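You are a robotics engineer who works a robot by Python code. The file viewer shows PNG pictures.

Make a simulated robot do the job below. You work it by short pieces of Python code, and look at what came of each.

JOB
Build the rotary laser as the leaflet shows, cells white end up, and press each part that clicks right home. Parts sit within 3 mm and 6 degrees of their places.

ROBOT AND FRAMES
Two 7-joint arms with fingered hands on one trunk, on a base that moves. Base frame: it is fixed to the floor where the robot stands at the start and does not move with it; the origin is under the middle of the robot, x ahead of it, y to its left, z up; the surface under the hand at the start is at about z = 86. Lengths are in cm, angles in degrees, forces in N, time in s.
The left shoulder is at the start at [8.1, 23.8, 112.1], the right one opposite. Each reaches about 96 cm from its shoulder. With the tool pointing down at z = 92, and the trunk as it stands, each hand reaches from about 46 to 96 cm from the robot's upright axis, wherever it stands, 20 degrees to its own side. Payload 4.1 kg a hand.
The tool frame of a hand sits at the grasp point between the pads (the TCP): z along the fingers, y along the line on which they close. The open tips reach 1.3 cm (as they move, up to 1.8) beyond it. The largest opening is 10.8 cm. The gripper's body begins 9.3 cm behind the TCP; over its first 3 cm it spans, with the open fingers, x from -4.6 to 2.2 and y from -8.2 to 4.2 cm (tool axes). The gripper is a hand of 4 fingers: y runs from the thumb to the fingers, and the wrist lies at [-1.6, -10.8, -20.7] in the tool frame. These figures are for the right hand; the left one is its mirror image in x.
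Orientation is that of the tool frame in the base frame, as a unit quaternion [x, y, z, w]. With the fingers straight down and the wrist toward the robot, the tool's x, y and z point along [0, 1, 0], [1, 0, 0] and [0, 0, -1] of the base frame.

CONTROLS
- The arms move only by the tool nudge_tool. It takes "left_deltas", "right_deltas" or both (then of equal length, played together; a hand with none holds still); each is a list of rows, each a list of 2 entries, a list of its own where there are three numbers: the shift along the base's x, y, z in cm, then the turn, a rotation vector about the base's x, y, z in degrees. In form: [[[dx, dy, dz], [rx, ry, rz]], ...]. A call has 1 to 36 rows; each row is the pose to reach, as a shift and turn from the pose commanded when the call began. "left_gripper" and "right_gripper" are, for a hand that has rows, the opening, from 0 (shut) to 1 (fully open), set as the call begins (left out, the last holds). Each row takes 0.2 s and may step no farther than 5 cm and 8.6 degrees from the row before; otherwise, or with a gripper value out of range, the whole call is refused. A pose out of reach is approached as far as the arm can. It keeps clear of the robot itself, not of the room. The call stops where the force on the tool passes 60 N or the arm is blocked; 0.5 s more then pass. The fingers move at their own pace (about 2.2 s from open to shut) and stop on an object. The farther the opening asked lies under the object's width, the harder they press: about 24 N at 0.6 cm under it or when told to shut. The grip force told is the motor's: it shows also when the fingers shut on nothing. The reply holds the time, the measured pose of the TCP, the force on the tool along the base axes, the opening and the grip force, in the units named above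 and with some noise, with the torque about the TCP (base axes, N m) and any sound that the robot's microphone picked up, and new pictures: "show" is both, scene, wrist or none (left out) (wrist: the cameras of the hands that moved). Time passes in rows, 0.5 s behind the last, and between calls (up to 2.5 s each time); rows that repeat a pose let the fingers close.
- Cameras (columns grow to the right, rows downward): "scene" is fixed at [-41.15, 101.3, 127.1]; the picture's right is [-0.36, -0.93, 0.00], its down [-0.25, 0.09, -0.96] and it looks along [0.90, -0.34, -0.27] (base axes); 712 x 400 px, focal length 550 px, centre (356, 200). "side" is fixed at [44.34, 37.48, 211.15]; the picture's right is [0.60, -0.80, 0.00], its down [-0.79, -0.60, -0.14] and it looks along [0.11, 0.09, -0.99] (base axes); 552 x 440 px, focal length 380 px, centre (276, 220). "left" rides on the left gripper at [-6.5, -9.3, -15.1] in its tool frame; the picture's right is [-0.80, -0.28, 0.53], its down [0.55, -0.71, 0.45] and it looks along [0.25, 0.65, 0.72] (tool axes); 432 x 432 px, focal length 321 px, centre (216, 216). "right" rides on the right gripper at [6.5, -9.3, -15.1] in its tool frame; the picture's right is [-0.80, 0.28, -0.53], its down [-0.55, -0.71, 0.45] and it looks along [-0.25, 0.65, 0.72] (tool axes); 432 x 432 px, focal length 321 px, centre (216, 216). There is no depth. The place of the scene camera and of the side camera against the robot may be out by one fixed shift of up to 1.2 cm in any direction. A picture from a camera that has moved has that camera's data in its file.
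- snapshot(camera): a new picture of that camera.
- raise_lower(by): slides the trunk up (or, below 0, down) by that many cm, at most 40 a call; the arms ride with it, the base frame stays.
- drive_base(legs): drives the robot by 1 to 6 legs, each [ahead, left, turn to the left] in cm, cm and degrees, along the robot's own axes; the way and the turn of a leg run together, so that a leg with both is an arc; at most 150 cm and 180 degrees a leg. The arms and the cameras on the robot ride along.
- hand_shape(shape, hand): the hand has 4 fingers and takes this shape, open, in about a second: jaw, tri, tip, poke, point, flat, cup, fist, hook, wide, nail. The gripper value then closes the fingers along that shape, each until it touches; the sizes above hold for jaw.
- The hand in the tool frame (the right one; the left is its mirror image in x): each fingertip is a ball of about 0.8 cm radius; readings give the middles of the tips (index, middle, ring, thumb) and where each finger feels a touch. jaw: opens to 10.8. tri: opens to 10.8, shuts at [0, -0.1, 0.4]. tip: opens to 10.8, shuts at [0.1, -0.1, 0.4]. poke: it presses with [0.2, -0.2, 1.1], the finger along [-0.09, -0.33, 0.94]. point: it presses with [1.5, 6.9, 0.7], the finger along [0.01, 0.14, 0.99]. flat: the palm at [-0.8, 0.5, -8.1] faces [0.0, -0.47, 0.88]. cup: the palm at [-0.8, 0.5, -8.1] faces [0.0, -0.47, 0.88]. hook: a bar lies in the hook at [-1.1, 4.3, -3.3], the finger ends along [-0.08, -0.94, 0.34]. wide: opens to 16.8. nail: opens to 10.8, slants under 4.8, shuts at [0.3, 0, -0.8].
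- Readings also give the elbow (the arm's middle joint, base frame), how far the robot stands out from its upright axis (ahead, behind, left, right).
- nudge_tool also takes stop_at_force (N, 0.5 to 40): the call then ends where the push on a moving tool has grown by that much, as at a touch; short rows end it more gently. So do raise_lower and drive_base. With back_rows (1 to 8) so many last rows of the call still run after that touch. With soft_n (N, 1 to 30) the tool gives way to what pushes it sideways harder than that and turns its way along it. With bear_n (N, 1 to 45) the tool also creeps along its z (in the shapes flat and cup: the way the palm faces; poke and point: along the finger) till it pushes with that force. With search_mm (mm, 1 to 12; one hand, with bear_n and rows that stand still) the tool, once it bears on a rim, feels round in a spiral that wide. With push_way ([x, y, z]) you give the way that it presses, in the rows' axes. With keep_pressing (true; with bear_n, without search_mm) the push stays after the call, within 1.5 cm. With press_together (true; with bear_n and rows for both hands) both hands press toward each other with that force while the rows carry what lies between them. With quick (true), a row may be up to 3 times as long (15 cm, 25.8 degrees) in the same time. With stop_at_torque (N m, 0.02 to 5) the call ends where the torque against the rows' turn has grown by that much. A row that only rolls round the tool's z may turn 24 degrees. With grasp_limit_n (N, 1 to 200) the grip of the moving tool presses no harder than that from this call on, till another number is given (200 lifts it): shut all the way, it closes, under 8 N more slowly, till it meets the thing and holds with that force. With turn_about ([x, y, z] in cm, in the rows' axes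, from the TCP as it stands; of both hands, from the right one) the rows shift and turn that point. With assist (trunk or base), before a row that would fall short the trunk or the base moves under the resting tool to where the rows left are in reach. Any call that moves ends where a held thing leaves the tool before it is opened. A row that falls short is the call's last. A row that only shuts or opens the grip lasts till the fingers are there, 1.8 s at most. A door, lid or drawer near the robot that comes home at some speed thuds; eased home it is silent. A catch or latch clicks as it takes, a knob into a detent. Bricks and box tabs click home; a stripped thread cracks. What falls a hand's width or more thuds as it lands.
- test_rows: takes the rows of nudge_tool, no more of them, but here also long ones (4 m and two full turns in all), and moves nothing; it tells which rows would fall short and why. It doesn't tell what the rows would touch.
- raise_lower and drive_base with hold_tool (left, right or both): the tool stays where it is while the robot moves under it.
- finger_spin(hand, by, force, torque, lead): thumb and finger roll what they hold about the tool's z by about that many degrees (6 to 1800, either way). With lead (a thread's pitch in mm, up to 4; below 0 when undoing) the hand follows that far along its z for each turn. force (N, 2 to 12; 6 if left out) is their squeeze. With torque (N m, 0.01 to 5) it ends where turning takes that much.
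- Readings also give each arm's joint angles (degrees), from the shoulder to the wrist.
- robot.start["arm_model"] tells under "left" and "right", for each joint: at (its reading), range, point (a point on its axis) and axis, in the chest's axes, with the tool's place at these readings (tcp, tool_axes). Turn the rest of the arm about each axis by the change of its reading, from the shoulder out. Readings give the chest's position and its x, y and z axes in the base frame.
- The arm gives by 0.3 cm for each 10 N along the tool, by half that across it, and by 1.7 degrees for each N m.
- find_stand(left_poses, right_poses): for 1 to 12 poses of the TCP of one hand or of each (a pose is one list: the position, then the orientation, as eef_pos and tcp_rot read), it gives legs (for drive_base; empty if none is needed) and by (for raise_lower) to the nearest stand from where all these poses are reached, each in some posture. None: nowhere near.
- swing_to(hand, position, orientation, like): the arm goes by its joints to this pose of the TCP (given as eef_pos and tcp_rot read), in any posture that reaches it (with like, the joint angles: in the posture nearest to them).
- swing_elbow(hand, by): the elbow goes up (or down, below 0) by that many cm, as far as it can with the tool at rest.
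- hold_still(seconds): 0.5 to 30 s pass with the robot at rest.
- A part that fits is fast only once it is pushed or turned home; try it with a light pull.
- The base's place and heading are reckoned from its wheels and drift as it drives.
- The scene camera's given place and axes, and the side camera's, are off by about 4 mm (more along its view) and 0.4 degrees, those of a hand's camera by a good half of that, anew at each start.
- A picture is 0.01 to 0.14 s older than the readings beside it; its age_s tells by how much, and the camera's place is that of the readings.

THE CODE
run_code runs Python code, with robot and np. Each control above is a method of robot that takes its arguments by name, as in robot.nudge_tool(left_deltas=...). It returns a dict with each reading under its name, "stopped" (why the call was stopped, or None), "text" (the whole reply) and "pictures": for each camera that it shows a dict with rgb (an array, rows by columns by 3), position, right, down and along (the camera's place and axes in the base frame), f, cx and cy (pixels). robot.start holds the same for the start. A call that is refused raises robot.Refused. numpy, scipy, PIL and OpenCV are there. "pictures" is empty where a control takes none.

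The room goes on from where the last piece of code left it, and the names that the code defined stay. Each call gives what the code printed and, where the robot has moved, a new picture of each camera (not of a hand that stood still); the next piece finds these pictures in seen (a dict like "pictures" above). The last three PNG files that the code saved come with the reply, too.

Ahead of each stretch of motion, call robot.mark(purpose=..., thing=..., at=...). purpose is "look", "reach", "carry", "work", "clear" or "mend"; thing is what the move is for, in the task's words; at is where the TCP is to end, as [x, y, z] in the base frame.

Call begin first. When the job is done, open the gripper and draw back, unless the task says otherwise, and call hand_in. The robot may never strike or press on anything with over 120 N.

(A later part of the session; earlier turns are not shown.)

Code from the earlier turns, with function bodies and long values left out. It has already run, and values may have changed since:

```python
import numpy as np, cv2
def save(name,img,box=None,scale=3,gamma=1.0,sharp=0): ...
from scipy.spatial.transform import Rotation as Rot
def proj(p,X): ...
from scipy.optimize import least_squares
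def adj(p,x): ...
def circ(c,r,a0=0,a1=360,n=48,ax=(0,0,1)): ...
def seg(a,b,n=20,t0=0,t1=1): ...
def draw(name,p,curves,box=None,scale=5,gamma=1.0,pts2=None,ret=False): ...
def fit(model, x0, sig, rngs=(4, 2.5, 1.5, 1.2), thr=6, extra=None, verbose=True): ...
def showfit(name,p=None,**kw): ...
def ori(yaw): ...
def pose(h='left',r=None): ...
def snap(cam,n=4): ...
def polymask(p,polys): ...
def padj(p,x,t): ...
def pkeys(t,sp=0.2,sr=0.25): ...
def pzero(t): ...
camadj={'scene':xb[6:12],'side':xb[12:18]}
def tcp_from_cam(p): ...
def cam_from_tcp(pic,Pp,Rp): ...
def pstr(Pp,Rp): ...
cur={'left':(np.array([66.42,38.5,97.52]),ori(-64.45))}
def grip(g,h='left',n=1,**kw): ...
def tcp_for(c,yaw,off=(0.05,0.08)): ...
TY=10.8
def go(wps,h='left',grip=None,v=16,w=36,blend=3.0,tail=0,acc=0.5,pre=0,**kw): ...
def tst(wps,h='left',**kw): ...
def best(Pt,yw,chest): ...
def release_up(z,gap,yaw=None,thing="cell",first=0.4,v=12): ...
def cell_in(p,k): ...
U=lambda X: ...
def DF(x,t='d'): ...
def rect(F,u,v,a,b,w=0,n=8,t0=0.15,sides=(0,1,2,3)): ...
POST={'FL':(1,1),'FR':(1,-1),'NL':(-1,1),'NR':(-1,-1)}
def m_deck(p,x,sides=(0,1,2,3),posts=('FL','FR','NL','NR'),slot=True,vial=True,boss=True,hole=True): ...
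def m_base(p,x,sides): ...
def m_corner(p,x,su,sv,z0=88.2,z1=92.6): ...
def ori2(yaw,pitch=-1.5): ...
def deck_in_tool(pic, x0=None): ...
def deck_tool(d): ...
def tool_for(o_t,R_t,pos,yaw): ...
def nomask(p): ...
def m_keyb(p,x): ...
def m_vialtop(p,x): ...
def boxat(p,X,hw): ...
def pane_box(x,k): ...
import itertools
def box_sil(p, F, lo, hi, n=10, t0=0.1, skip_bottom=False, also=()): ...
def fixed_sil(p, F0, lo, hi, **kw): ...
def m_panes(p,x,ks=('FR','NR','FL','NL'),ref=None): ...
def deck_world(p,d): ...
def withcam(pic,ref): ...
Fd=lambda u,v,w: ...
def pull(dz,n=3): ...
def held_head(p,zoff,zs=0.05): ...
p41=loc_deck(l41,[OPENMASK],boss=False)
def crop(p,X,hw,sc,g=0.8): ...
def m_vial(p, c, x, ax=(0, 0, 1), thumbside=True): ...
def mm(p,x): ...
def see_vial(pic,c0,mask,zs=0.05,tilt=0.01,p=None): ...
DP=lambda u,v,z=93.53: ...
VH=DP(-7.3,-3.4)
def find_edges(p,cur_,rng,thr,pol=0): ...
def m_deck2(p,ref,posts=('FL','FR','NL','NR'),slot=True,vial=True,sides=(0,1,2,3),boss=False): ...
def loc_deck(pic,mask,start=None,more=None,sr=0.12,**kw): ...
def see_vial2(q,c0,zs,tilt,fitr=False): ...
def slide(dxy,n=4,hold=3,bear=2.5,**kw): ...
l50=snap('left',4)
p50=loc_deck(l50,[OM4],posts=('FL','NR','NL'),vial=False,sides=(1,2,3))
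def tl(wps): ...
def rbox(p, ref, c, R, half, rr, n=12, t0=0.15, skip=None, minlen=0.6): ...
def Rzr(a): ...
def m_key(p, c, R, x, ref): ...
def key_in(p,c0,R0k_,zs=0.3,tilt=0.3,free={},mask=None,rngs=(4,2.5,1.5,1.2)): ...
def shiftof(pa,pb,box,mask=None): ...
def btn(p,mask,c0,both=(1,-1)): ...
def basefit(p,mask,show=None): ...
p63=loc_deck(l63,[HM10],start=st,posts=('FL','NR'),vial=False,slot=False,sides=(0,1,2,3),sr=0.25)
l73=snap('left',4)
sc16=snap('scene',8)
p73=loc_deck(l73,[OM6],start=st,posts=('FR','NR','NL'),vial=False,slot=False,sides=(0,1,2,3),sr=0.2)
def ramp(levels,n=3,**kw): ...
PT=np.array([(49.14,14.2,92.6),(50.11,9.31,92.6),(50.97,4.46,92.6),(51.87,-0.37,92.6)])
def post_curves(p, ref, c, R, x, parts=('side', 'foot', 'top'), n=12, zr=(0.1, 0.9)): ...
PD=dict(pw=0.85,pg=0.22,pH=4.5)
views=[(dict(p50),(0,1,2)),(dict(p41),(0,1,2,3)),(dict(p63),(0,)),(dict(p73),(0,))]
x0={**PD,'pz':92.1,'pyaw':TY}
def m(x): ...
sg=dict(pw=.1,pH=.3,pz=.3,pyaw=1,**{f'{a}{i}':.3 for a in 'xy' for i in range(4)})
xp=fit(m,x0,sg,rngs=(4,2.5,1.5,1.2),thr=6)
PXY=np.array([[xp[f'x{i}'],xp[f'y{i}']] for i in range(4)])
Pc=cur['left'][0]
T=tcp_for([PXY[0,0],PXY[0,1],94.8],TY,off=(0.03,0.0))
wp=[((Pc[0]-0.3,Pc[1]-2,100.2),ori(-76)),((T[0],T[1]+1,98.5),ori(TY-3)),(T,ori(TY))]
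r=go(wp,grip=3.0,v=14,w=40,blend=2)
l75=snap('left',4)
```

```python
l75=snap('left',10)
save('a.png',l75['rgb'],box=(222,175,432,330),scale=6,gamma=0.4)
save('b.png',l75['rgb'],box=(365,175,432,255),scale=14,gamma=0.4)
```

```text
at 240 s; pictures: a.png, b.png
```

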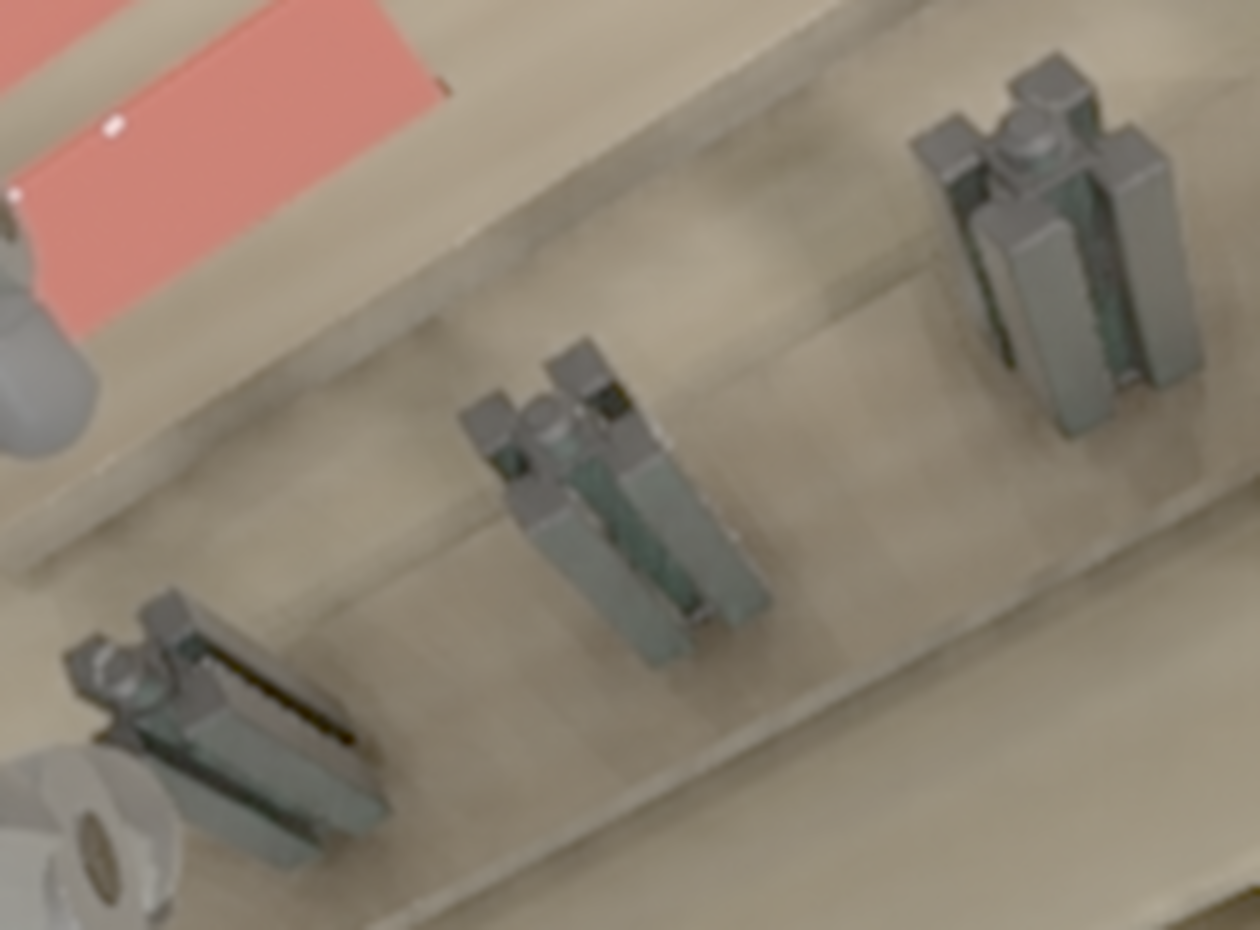

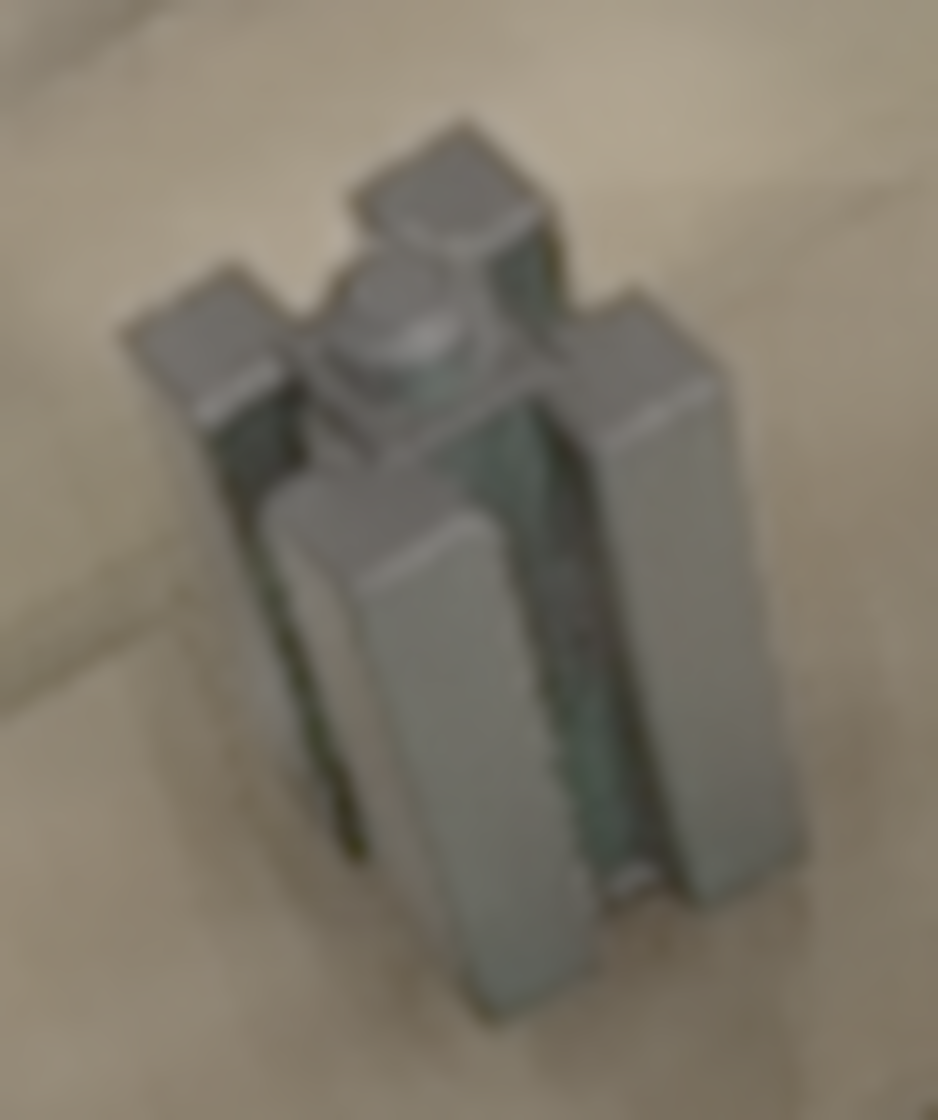

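```python
OM7=[(0,140),(95,115),(135,122),(146,138),(200,162),(240,235),(238,250),(215,268),(200,270),(205,290),(215,298),(240,297),(254,308),(254,332),(240,345),(150,365),(135,350),(70,292),(0,375)]
st=(cur['left'][0],pose()[1])
q75=cam_from_tcp(l75,*st);polymask(q75,[OM7])
q50=views[0][0]
x0={**PD,'pw':0.75,'pg':0.25,'pz':92.2,'pyaw':TY,**pzero('K'),**pzero('V0')}
for i in range(4): x0[f'x{i}'],x0[f'y{i}']=PXY[i];x0[f'w{i}']=TY
def m(x):
    out=[];qq=padj(q75,x,'K');q2=padj(q50,x,'V0')
    out+=m_deck2(qq,q75,posts=('NR',),slot=False,vial=False,sides=(2,3))
    out+=[(qq,circ([VH[0],VH[1],94.44],0.41,n=20),2)]
    for i in range(3):
        c=np.array([x[f'x{i}'],x[f'y{i}'],x['pz']]);R=Rzr(x[f'w{i}'])
        out+=post_curves(qq,(q75['position'],PT[i],Rzr(TY)),c,R,x)
        out+=post_curves(q2,(q50['position'],PT[i],Rzr(TY)),c,R,x,parts=('side','foot','top') if i==0 else ('side','foot'))
    return out
sg=dict(pw=.1,pH=.3,pz=.3,**{f'{a}{i}':.3 for a in 'xy' for i in range(3)},**{f'w{i}':1.5 for i in range(3)},**pkeys('K',0.2,0.2),**pkeys('V0',0.04,0.08))
xp=fit(m,x0,sg,rngs=(3,2,1.5,1.2),thr=4)
p75=padj(q75,xp,'K');print(pstr(*tcp_from_cam(p75)),'|',pstr(*cur['left']))
showfit('a.png',p=q75,box=(222,175,432,330),scale=6,gamma=0.4)
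showfit('b.png',p=q75,box=(0,280,170,432),scale=5,gamma=0.5)
```

```text
pw=0.676(0.004) pH=4.616(0.033) pz=92.194(0.056) x0=49.337(0.046) x1=50.088(0.054) x2=51.049(0.063) y0=13.803(0.039) y1=9.147(0.047) y2=4.235(0.063) w0=10.757(0.810) w1=8.850(0.876) w2=6.093(0.625) Kx=-0.114(0.065) Ky=-0.029(0.067) Kz=0.049(0.064) Ka=-0.053(0.116) Kb=-0.043(0.129) Kc=0.017(0.108) V0x=-0.014(0.034) V0y=-0.001(0.039) V0z=-0.019(0.037) V0a=0.019(0.074) V0b=0.027(0.066) V0c=0.020(0.070)
n 252 med|r| 0.17
[49.24 13.71 94.85] yaw=11.05 zax=[-0.12 -0.07] | [49.35 13.75 94.8 ] yaw=10.80 zax=[-0.  0.]
a.png box (222, 175, 432, 330) scale 6
b.png box (0, 280, 170, 432) scale 5
at 240 s; pictures: a.png, b.png
```

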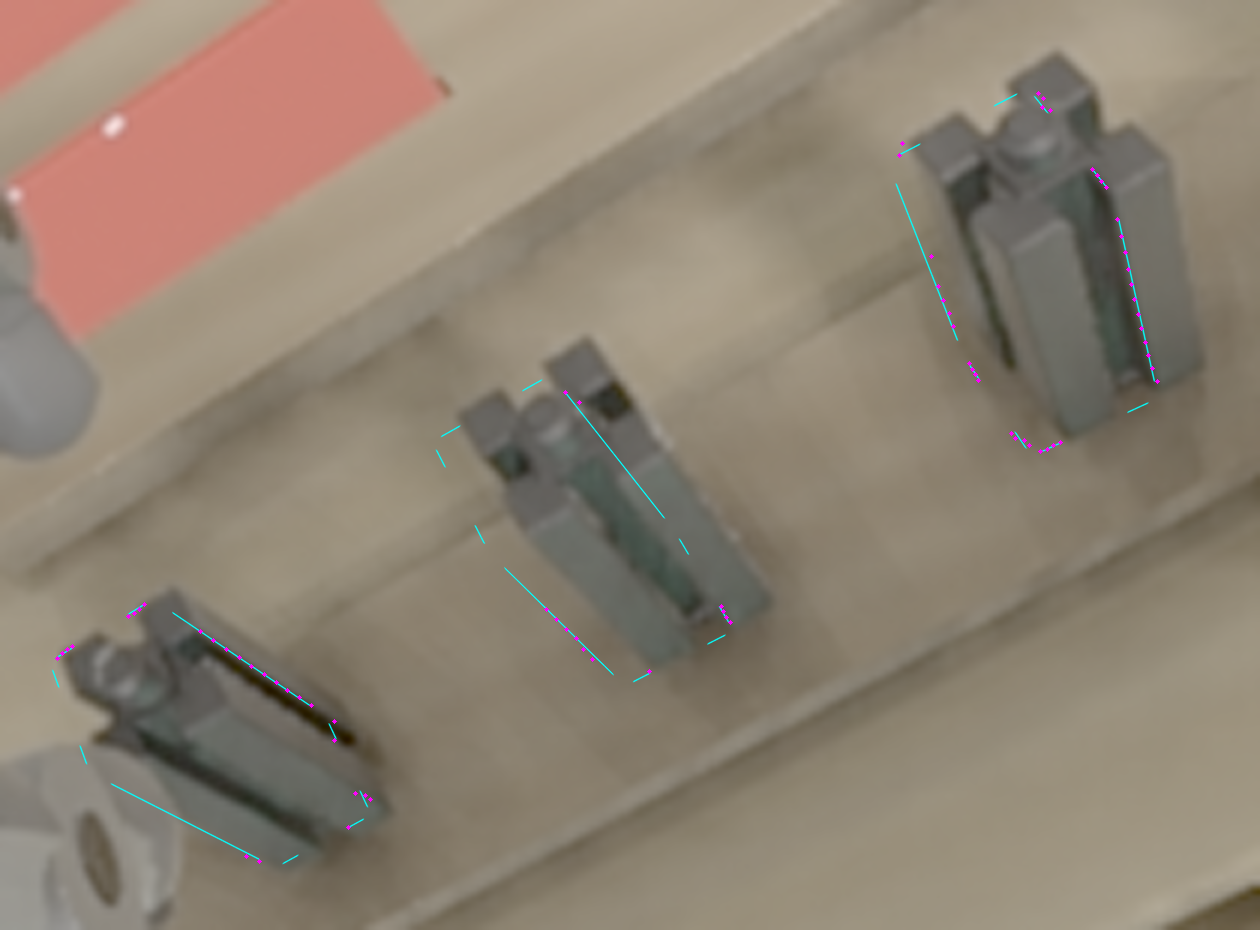

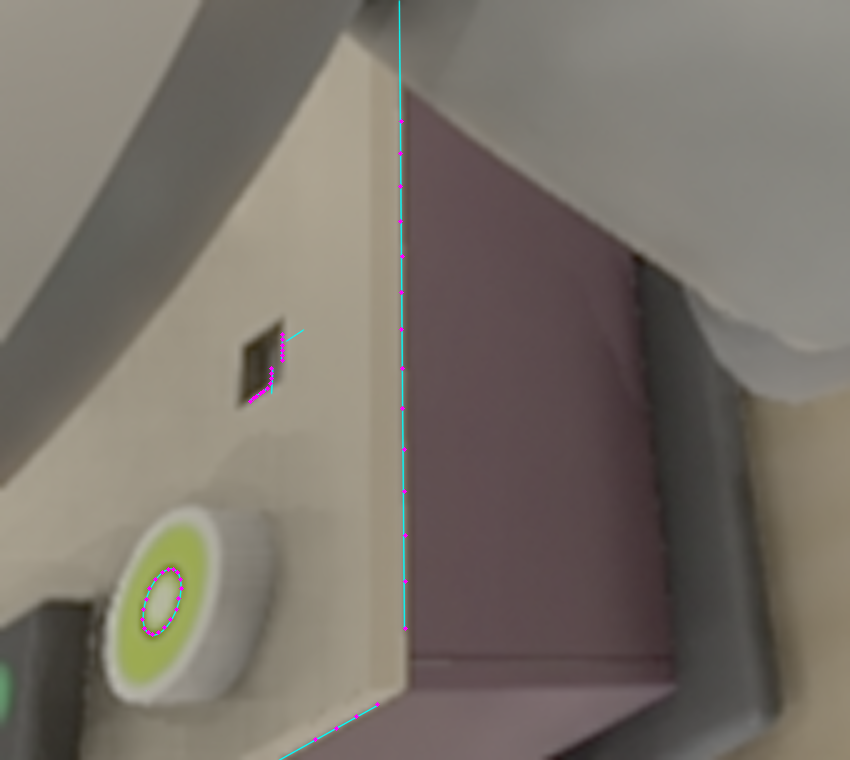

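```python
obs={0:[((1,-1,0),(172,590)),((1,1,0),(63,660)),((-1,1,0),(92,740)),((-1,-1,1),(388,812)),((-1,1,1),(290,872))],
1:[((1,-1,0),(588,337)),((1,1,0),(459,415)),((-1,1,0),(530,530)),((-1,-1,1),(772,603)),((-1,1,1),(660,672))],
2:[((1,-1,0),(1057,52)),((1,1,0),(912,145)),((-1,-1,0),(1170,165)),((-1,1,0),(1020,252)),((-1,1,1),(1072,438)),((-1,-1,1),(1203,368))]}
def f(v):
    r=[]
    for i,L_ in obs.items():
        c=np.array([v[2*i],v[2*i+1],v[6]])
        for (a,b,ft),uv in L_:
            X=c+Rzr(v[9]).apply([a*v[7],b*v[7],-ft*v[8]])
            r+=list(proj(p75,X[None])[0]-(np.array(uv)/6+[222,175]))
    return np.r_[r,(v[6]-v[8]-87.63)/0.05]
so=least_squares(f,[*PXY[:3].ravel(),92.2,0.75,4.55,TY]);print(so.x,np.round(so.fun,1))
v=so.x
x1={**xp,'pw':v[7],'pH':v[8],'pz':v[6]}
for i in range(3): x1[f'x{i}'],x1[f'y{i}']=v[2*i:2*i+2];x1[f'w{i}']=v[9]
for k in pzero('V0'): x1[k]=0
xp=fit(m,x1,{**sg,**pkeys('K',0.1,0.12)},rngs=(1.6,1.3,1.1),thr=4)
p75=padj(q75,xp,'K');print(pstr(*tcp_from_cam(p75)),'|',pstr(*cur['left']))
showfit('a.png',p=q75,box=(222,175,432,330),scale=6,gamma=0.4)
showfit('b.png',p=q50,box=(285,0,380,175),scale=7,gamma=0.45)
```

```text
[49.36 13.59 50.2   8.7  51.1   3.84 92.28  0.71  4.65 11.06] [-0.8 -1.  -0.8 -1.6  1.7  4.4  0.1 -0.8 -0.3 -1.5 -0.4  0.5  0.5  0.1 -0.3 -0.2  0.2  0.3  0.1 -0.7  0.5  0.6  1.  -0.5 -0.7 -0.8 -1.  -0.5  0.5  0.7 -0.1
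  0.6 -0. ]
pw=0.763(0.004) pH=4.555(0.024) pz=92.099(0.046) x0=49.337(0.035) x1=50.267(0.041) x2=51.203(0.048) y0=13.635(0.035) y1=8.760(0.040) y2=3.854(0.050) w0=10.496(0.520) w1=10.846(0.408) w2=10.266(0.459) Kx=-0.146(0.042) Ky=-0.012(0.053) Kz=0.030(0.042) Ka=-0.056(0.070) Kb=-0.129(0.085) Kc=-0.006(0.077) V0x=0.013(0.032) V0y=-0.002(0.039) V0z=0.017(0.035) V0a=0.005(0.064) V0b=0.052(0.062) V0c=0.004(0.066)
n 326 med|r| 0.14
[49.23 13.72 94.84] yaw=11.03 zax=[-0.03 -0.07] | [49.35 13.75 94.8 ] yaw=10.80 zax=[-0.  0.]
a.png box (222, 175, 432, 330) scale 6
b.png box (285, 0, 380, 175) scale 7
at 240 s; pictures: a.png, b.png
```

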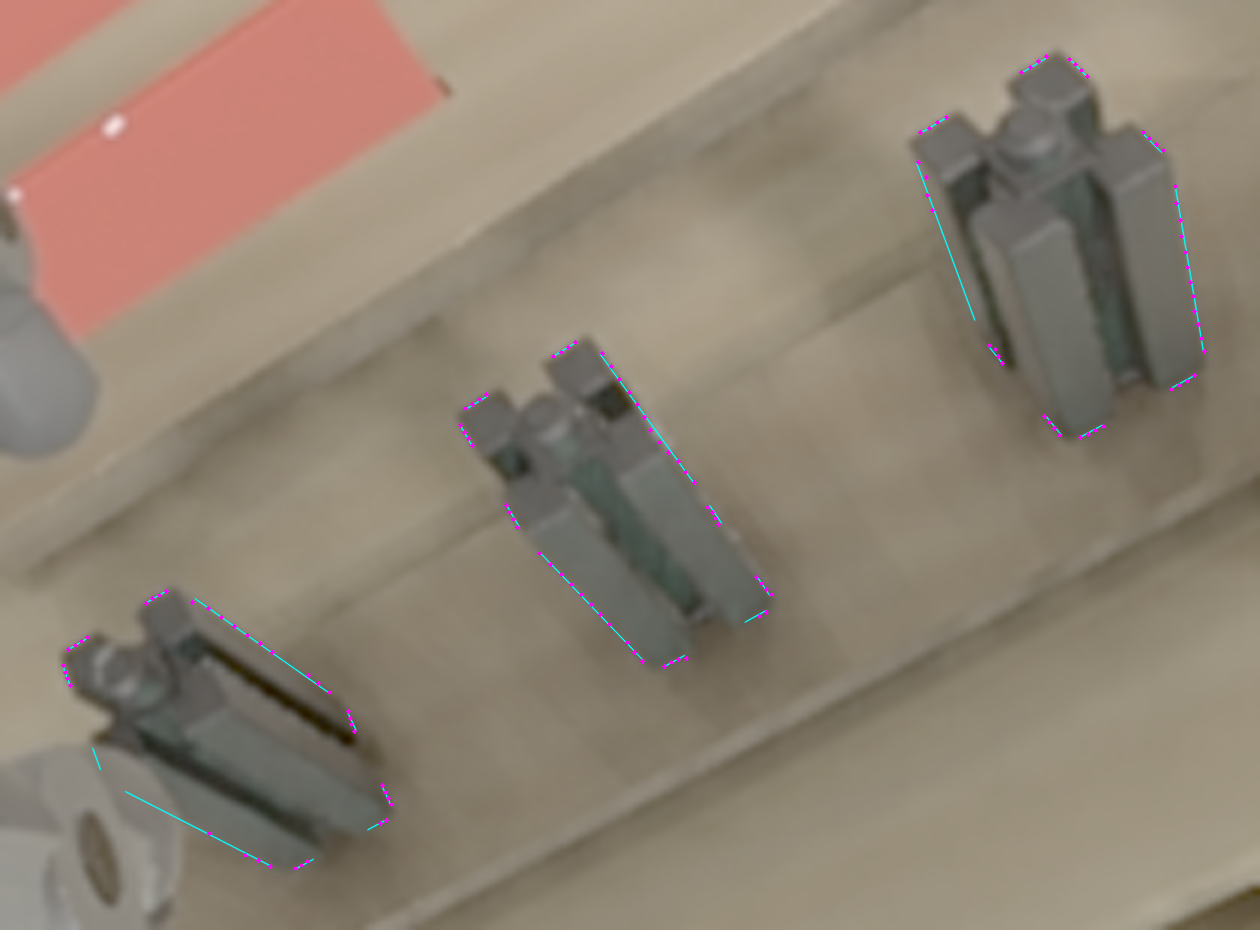

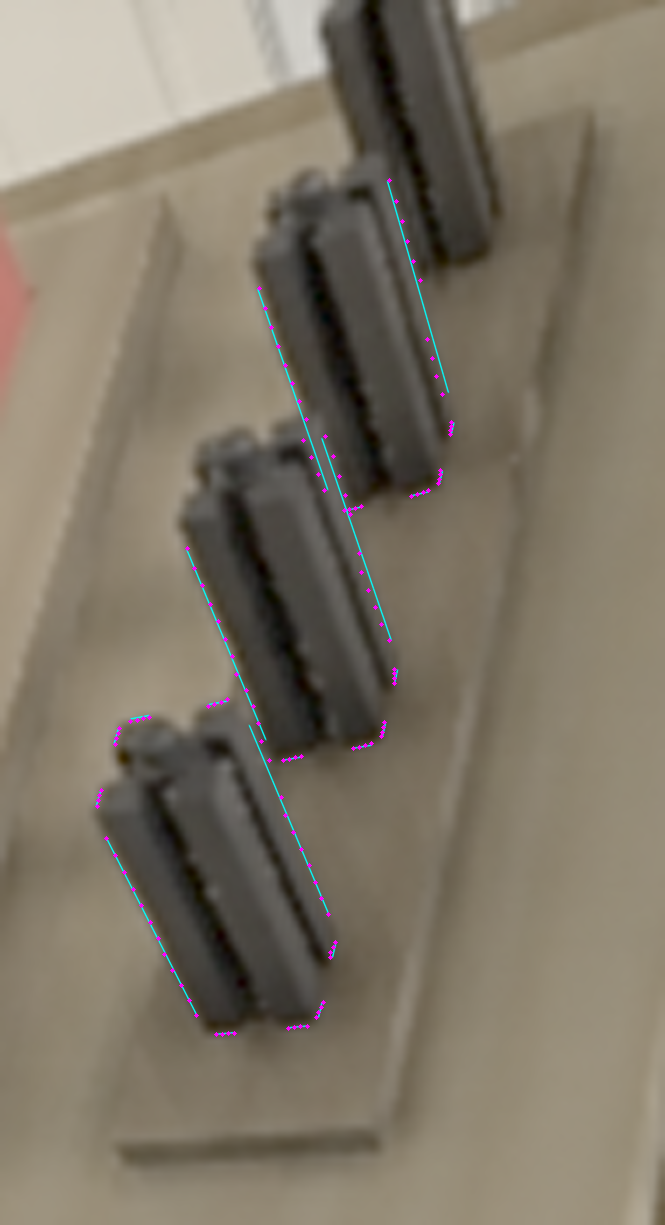

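```python
PD=dict(pw=0.762,pg=0.25,pH=4.53)
PXY=np.array([[49.337,13.64],[50.268,8.745],[51.203,3.845],[52.138,-1.06]]);PZ=92.1
def resync(p,rot=True):
    Pv,Rv=tcp_from_cam(p)
    cur['left']=(Pv,Rv if rot else cur['left'][1])
resync(p75)
T=tcp_for([*PXY[0],91.5],TY,off=(0.02,-0.02))
r=go([(T+[0,0,1.8],ori(TY)),(T,None)],v=6,blend=0.8,acc=0.35)
r=grip(0.0,n=1,grasp_limit_n=12)
l76=snap('left',6);save('a.png',l76['rgb'],box=(170,190,300,330),scale=8,gamma=0.4)
```

```text
t=241.5 stop=None pos=[49.48 13.37 91.48] yaw=10.55 z_axis=[-0.25  0.06] F=[0.2, 0.0, -0.5] T=[-0.01, 0.0, -0.01] gap=3.05 grip=0.1
   | left joints allow a turn about the tool's z of: [330.0, -50.0]
t=242.8 stop=None pos=[49.46 13.37 91.44] yaw=10.55 z_axis=[-0.25  0.06] F=[-0.2, -0.1, 0.5] T=[-0.03, 0.02, -0.03] gap=1.14 grip=7.9
   | left_mean force: [0.15, 0.14, 0.36]
   | left_touch: [[-0.82, 0.45, 0.4], [0.76, 0.38, 0.41], -, [0.02, -0.83, 0.25]]
   | left joints allow a turn about the tool's z of: [330.0, -50.0]
[[-0.89, 0.87, 0.4], [0.99, 1.07, 0.31], [2.75, -0.78, -6.16], [-0.01, -1.38, 0.3]] [('left_touch', [[-0.82, 0.45, 0.4], [0.76, 0.38, 0.41], None, [0.02, -0.83, 0.25]])]
at 243 s; pictures: scene, left, side, a.png
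```

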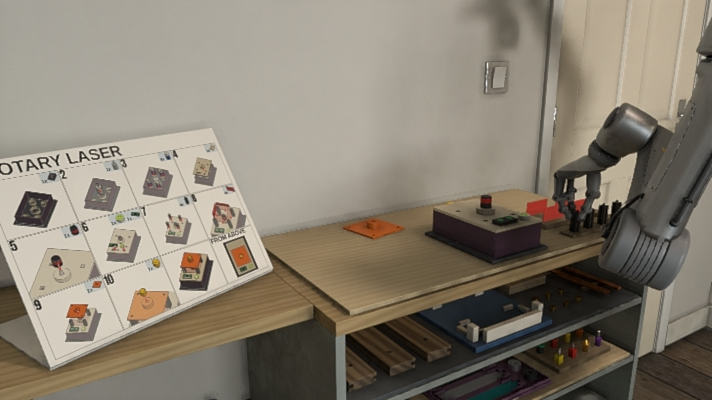

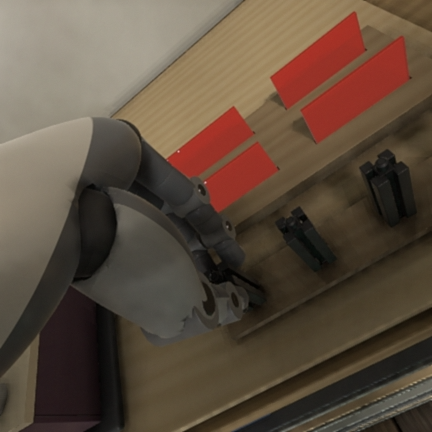

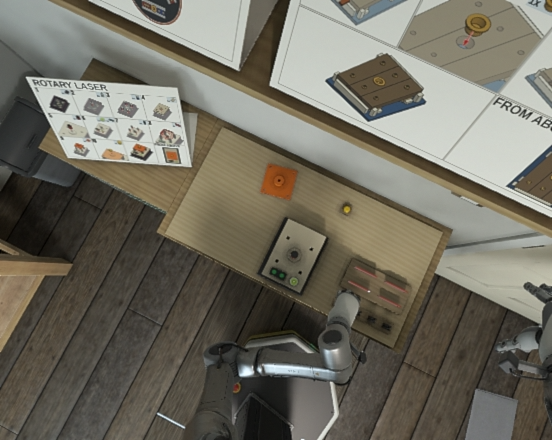

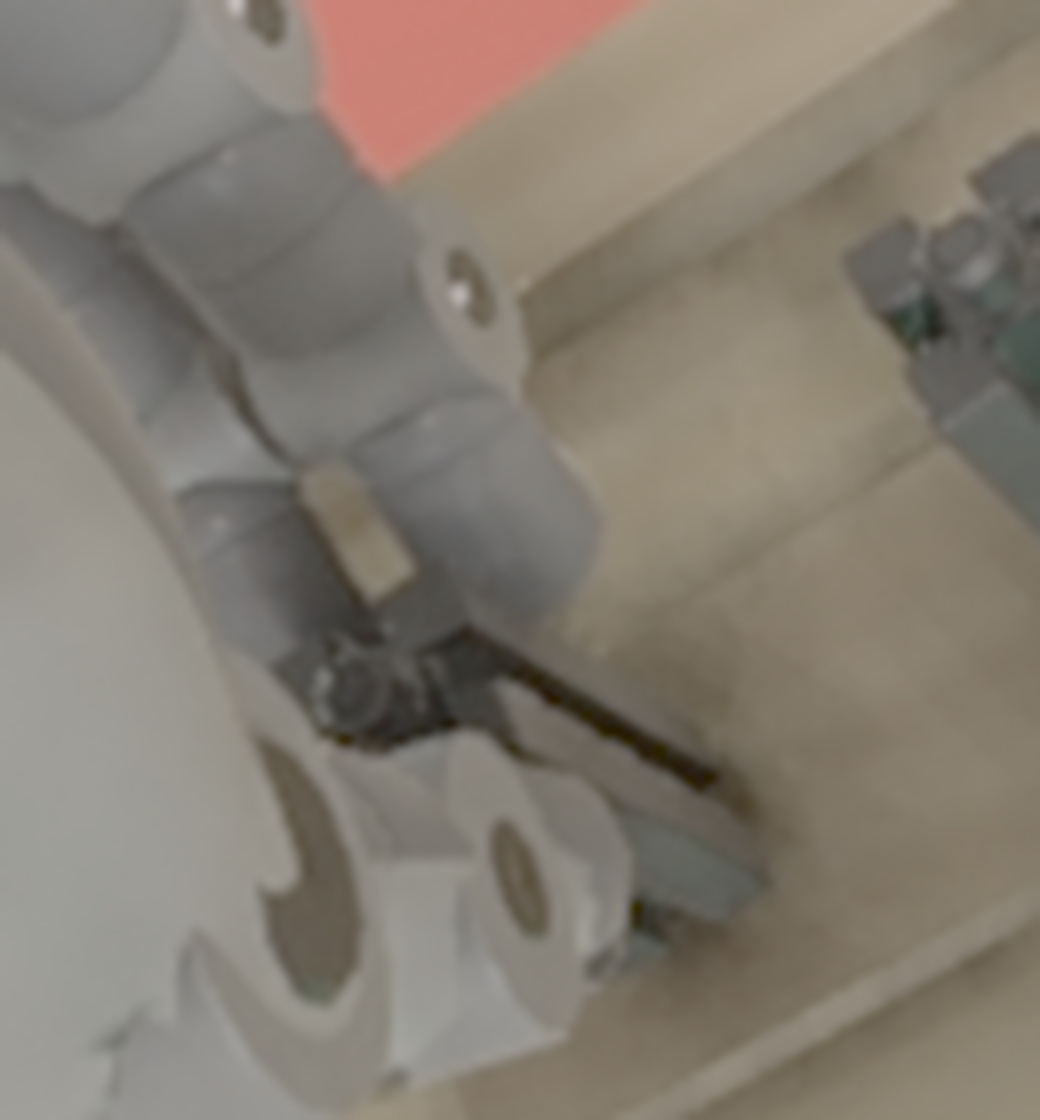

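```python
s=robot.snapshot(camera='left');print(s['text'][:700])
TH6=[(0,140),(95,115),(135,122),(146,138),(205,182),(236,230),(246,256),(238,268),(229,267),(224,261),(216,246),(206,250),(204,273),(211,282),(229,281),(236,284),(246,288),(250,300),(249,310),(241,320),(150,345),(135,330),(70,292),(0,375)]
st=(cur['left'][0],cur['left'][1])
q76=cam_from_tcp(l76,*st);polymask(q76,[TH6])
def m(x):
    qq=padj(q76,x,'K');out=[]
    for i in(1,2): out+=post_curves(qq,(q76['position'],PT[i],Rzr(TY)),np.array([*PXY[i],PZ]),Rzr(TY),PD)
    return out
x=fit(m,pzero('K'),pkeys('K',0.15,0.15),rngs=(3,2,1.3,1.1),thr=4)
p76=padj(q76,x,'K');print(pstr(*tcp_from_cam(p76)),'|',pstr(*cur['left']))
cs_=[c_[1] for c_ in post_curves(p76,(p76['position'],PT[0],Rzr(TY)),np.array([*PXY[0],PZ]),Rzr(TY),PD)]+[c_[1] for c_ in fit.M]+[circ([*PXY[0],PZ+0.5],0.22)]
draw('a.png',p76,cs_,box=(190,200,340,330),scale=8,gamma=0.4)
Pp,Rp=tcp_from_cam(p76);print('post in tool',Rp.inv().apply(np.array([*PXY[0],PZ])-Pp))
```

```text
taken
Kx=-0.086(0.033) Ky=0.018(0.034) Kz=0.011(0.020) Ka=0.005(0.090) Kb=-0.055(0.105) Kc=-0.215(0.093)
n 105 med|r| 0.12
[49.32 13.61 91.52] yaw=10.58 zax=[0.05 0.01] | [49.36 13.62 91.5 ] yaw=10.80 zax=[ 0. -0.]
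a.png box (190, 200, 340, 330) scale 8
post in tool [ 0.02  0.02 -0.58]
at 243 s; pictures: a.png
```

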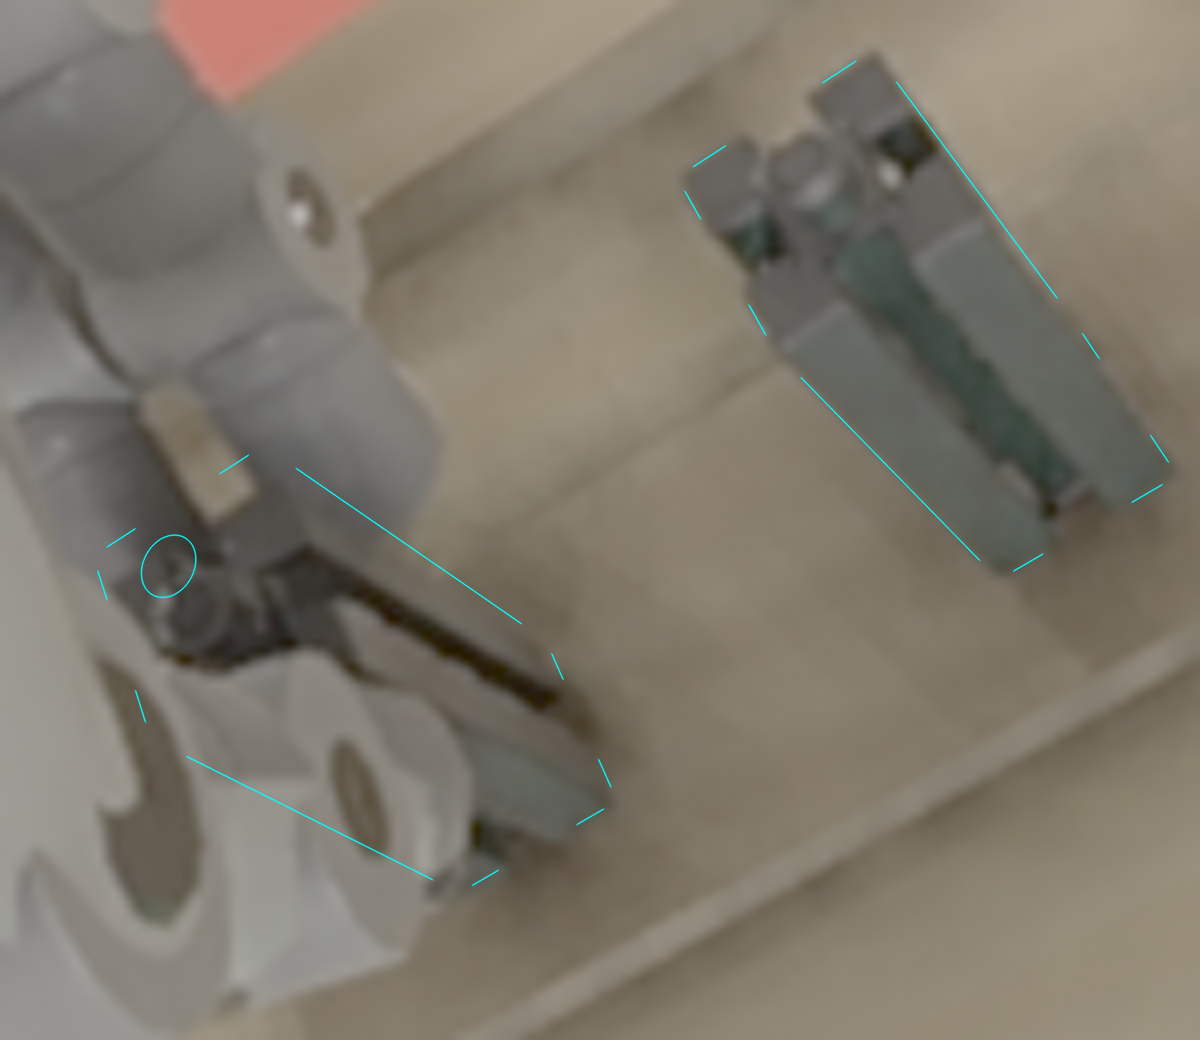

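```python
def held_curves(p,f,R,sel=None):
    # f: middle of the foot ; post axes: a along the closing line (+ to the fingers), b to the left
    w,g,h=0.755,0.25,4.52;F=lambda a,b,z:f+R.apply([a,b,z])
    C={'sil':seg(F(w,-w,h),F(w,-w,0),16,0.3,0.9),
       'g1':seg(F(g,-w,h),F(g,-w,0),16,0.1,0.9),
       'g2':seg(F(-g,-w,h),F(-g,-w,0),16,0.1,0.9),
       'cor':seg(F(-w,-w,h),F(-w,-w,0),8,0.6,0.92),
       'f1':seg(F(-w,-w,0),F(-w,-g,0),6,0.2,0.8),
       'f2':seg(F(-w,-w,0),F(-g,-w,0),6,0.2,0.8),
       'f3':seg(F(w,-w,0),F(g,-w,0),6,0.2,0.8),
       'f4':seg(F(-w,w,0),F(-w,g,0),6,0.3,0.8),
       't1':seg(F(w,-w,h),F(w,-g,h),6,0.2,0.8),
       't2':seg(F(g,-w,h),F(g,-g,h),6,0.15,0.6),
       't3':seg(F(-g,-w,h),F(-g,-g,h),6,0.15,0.6),
       't4':seg(F(w,w,h),F(w,g,h),6,0.2,0.8)}
    return [(p,C[k]) for k in (sel or C)]
def post_fit(p,f0,R0_,sf=(0.03,0.03,0.03),st=3,sy=2,sel=None,rngs=(2,1.5,1.2),mask=None,thr=3,extra=None):
    q=dict(p);q.pop('mask',None)
    if mask: polymask(q,[mask])
    RR=lambda x:Rot.from_rotvec(np.radians([x['ra'],x['rb'],x['rc']]))*R0_
    x=fit(lambda x:held_curves(q,np.array([x['x'],x['y'],x['z']]),RR(x),sel),dict(x=f0[0],y=f0[1],z=f0[2],ra=0,rb=0,rc=0),dict(x=sf[0],y=sf[1],z=sf[2],ra=st,rb=st,rc=sy),rngs=rngs,thr=thr,extra=extra)
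    f=np.array([x['x'],x['y'],x['z']]);R=RR(x);Pp,Rp=tcp_from_cam(q)
    ft=Rp.inv().apply(f-Pp);Rt=Rp.inv()*R
    print('foot in tool',ft,'top in tool',ft+Rt.apply([0,0,4.52]),'up in tool',Rt.apply([0,0,57.3])[:2],'a in tool x',round(Rt.apply([57.3,0,0])[0],2))
    print('world foot',f,'up (u,v)',Rzr(-TY).apply(R.apply([0,0,57.3]))[:2],'yaw',round(np.degrees(np.arctan2(*R.apply([1,0,0])[1::-1])),2))
    return f,R,ft,Rt
R0p=Rzr(TY)*Rot.from_euler('y',-4,degrees=True)
f,R,ft,Rt=post_fit(p76,np.array([*PXY[0],PZ-4.52+0.04]),R0p)
showfit('a.png',box=(190,240,280,325),scale=12,gamma=0.4)
```

```text
x=49.280(0.014) y=13.648(0.013) z=87.607(0.027) ra=0.896(0.274) rb=0.631(0.209) rc=0.013(0.515)
n 79 med|r| 0.25
foot in tool [ 0.04 -0.03  3.91] top in tool [-0.04 -0.31 -0.6 ] up in tool [-1.02 -3.49] a in tool x 0.16
world foot [49.28 13.65 87.61] up (u,v) [-3.55 -1.  ] yaw 10.75
a.png box (190, 240, 280, 325) scale 12
at 243 s; pictures: a.png
```

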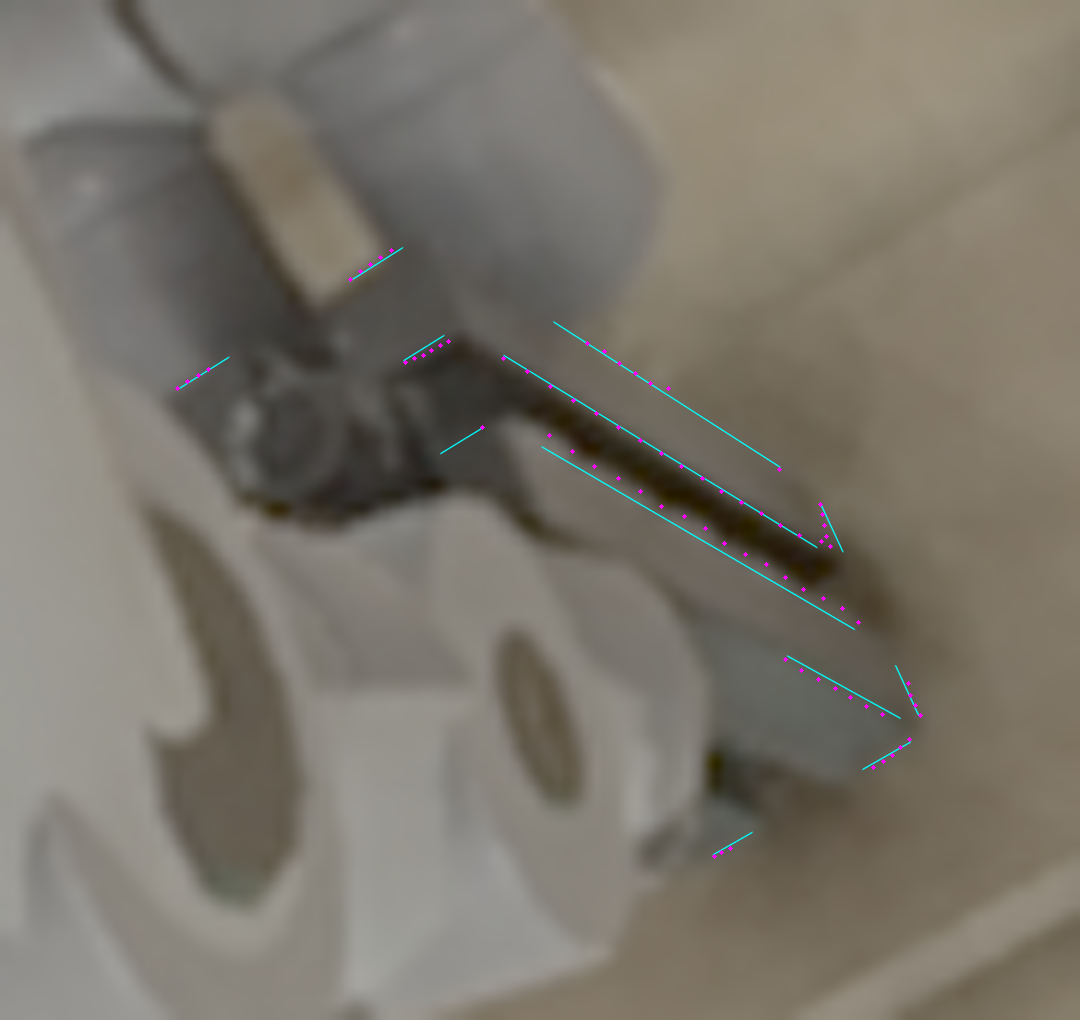

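```python
resync(p76)
def tool_from(fw,Rw,ft,Rt):
    Rh=Rw*Rt.inv();return np.asarray(fw,float)-Rh.apply(ft),Rh
HOLE={k:DP(4*a,4*b) for k,(a,b) in POST.items()};print(HOLE)
def carry_post(k,ft,Rt,zhi=102.6):
    Pc,Rc=cur['left'];Ph,Rh=tool_from(HOLE[k]+[0,0,1.25],Rzr(TY),ft,Rt)
    up=Rc.apply(Rt.apply([0,0,1]))
    wp=[(Pc+up*1.2,None),(Pc+up*1.2+[0,0,2],None),((Pc[0]+0.15*(Ph[0]-Pc[0]),Pc[1]+0.15*(Ph[1]-Pc[1]),zhi-1),Rh),((Ph[0],Ph[1]-1.0,zhi+0.6),None),(Ph+[0,0,2],None),(Ph,None)]
    tst(wp)
    robot.mark(purpose="carry",thing="post",at=[float(Ph[0]),float(Ph[1]),float(Ph[2]-1.25)])
    r=go(wp[:1],v=3,acc=0.3)
    if abs(r['left_force'][2])>2.5 or r['stopped']: print('CHECK');return r
    return go(wp[1:],v=14,w=20,blend=2.0,tail=1)
r=carry_post('FL',ft,Rt)
l77=snap('left',8);sc19=snap('scene',6)
save('a.png',l77['rgb'],scale=2.5,gamma=0.7);save('b.png',l77['rgb'],box=(190,240,290,335),scale=11,gamma=0.4)
```

```text
{'FL': array([55.61, 39.72, 93.53]), 'FR': array([57.11, 31.86, 93.53]), 'NL': array([47.75, 38.22, 93.53]), 'NR': array([49.25, 30.36, 93.53])}
12 every row is in reach
t=244.1 stop=None pos=[49.36 13.5  92.76] yaw=10.55 z_axis=[-0.25  0.06] F=[-0.6, -0.6, 0.3] T=[0.01, 0.04, -0.03] gap=1.15 grip=8.3
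   | left_touch: [[-0.8, 0.44, 0.45], [0.85, 0.41, 0.36], -, [-0.03, -0.94, 0.06]]
   | left joints allow a turn about the tool's z of: [330.0, -50.0]
t=248.7 stop=None pos=[56.04 39.76 98.56] yaw=10.45 z_axis=[-3.27 -1.6 ] F=[0.1, -0.5, -0.5] T=[-0.01, -0.01, 0.02] gap=0.61 grip=11.5
   | left_touch: [[-0.51, 0.44, 0.45], [0.81, 0.4, 0.48], -, [0.09, -0.59, 0.12]]
   | left joints allow a turn about the tool's z of: [230.0, -200.0]
at 249 s; pictures: scene, left, side, a.png, b.png
```

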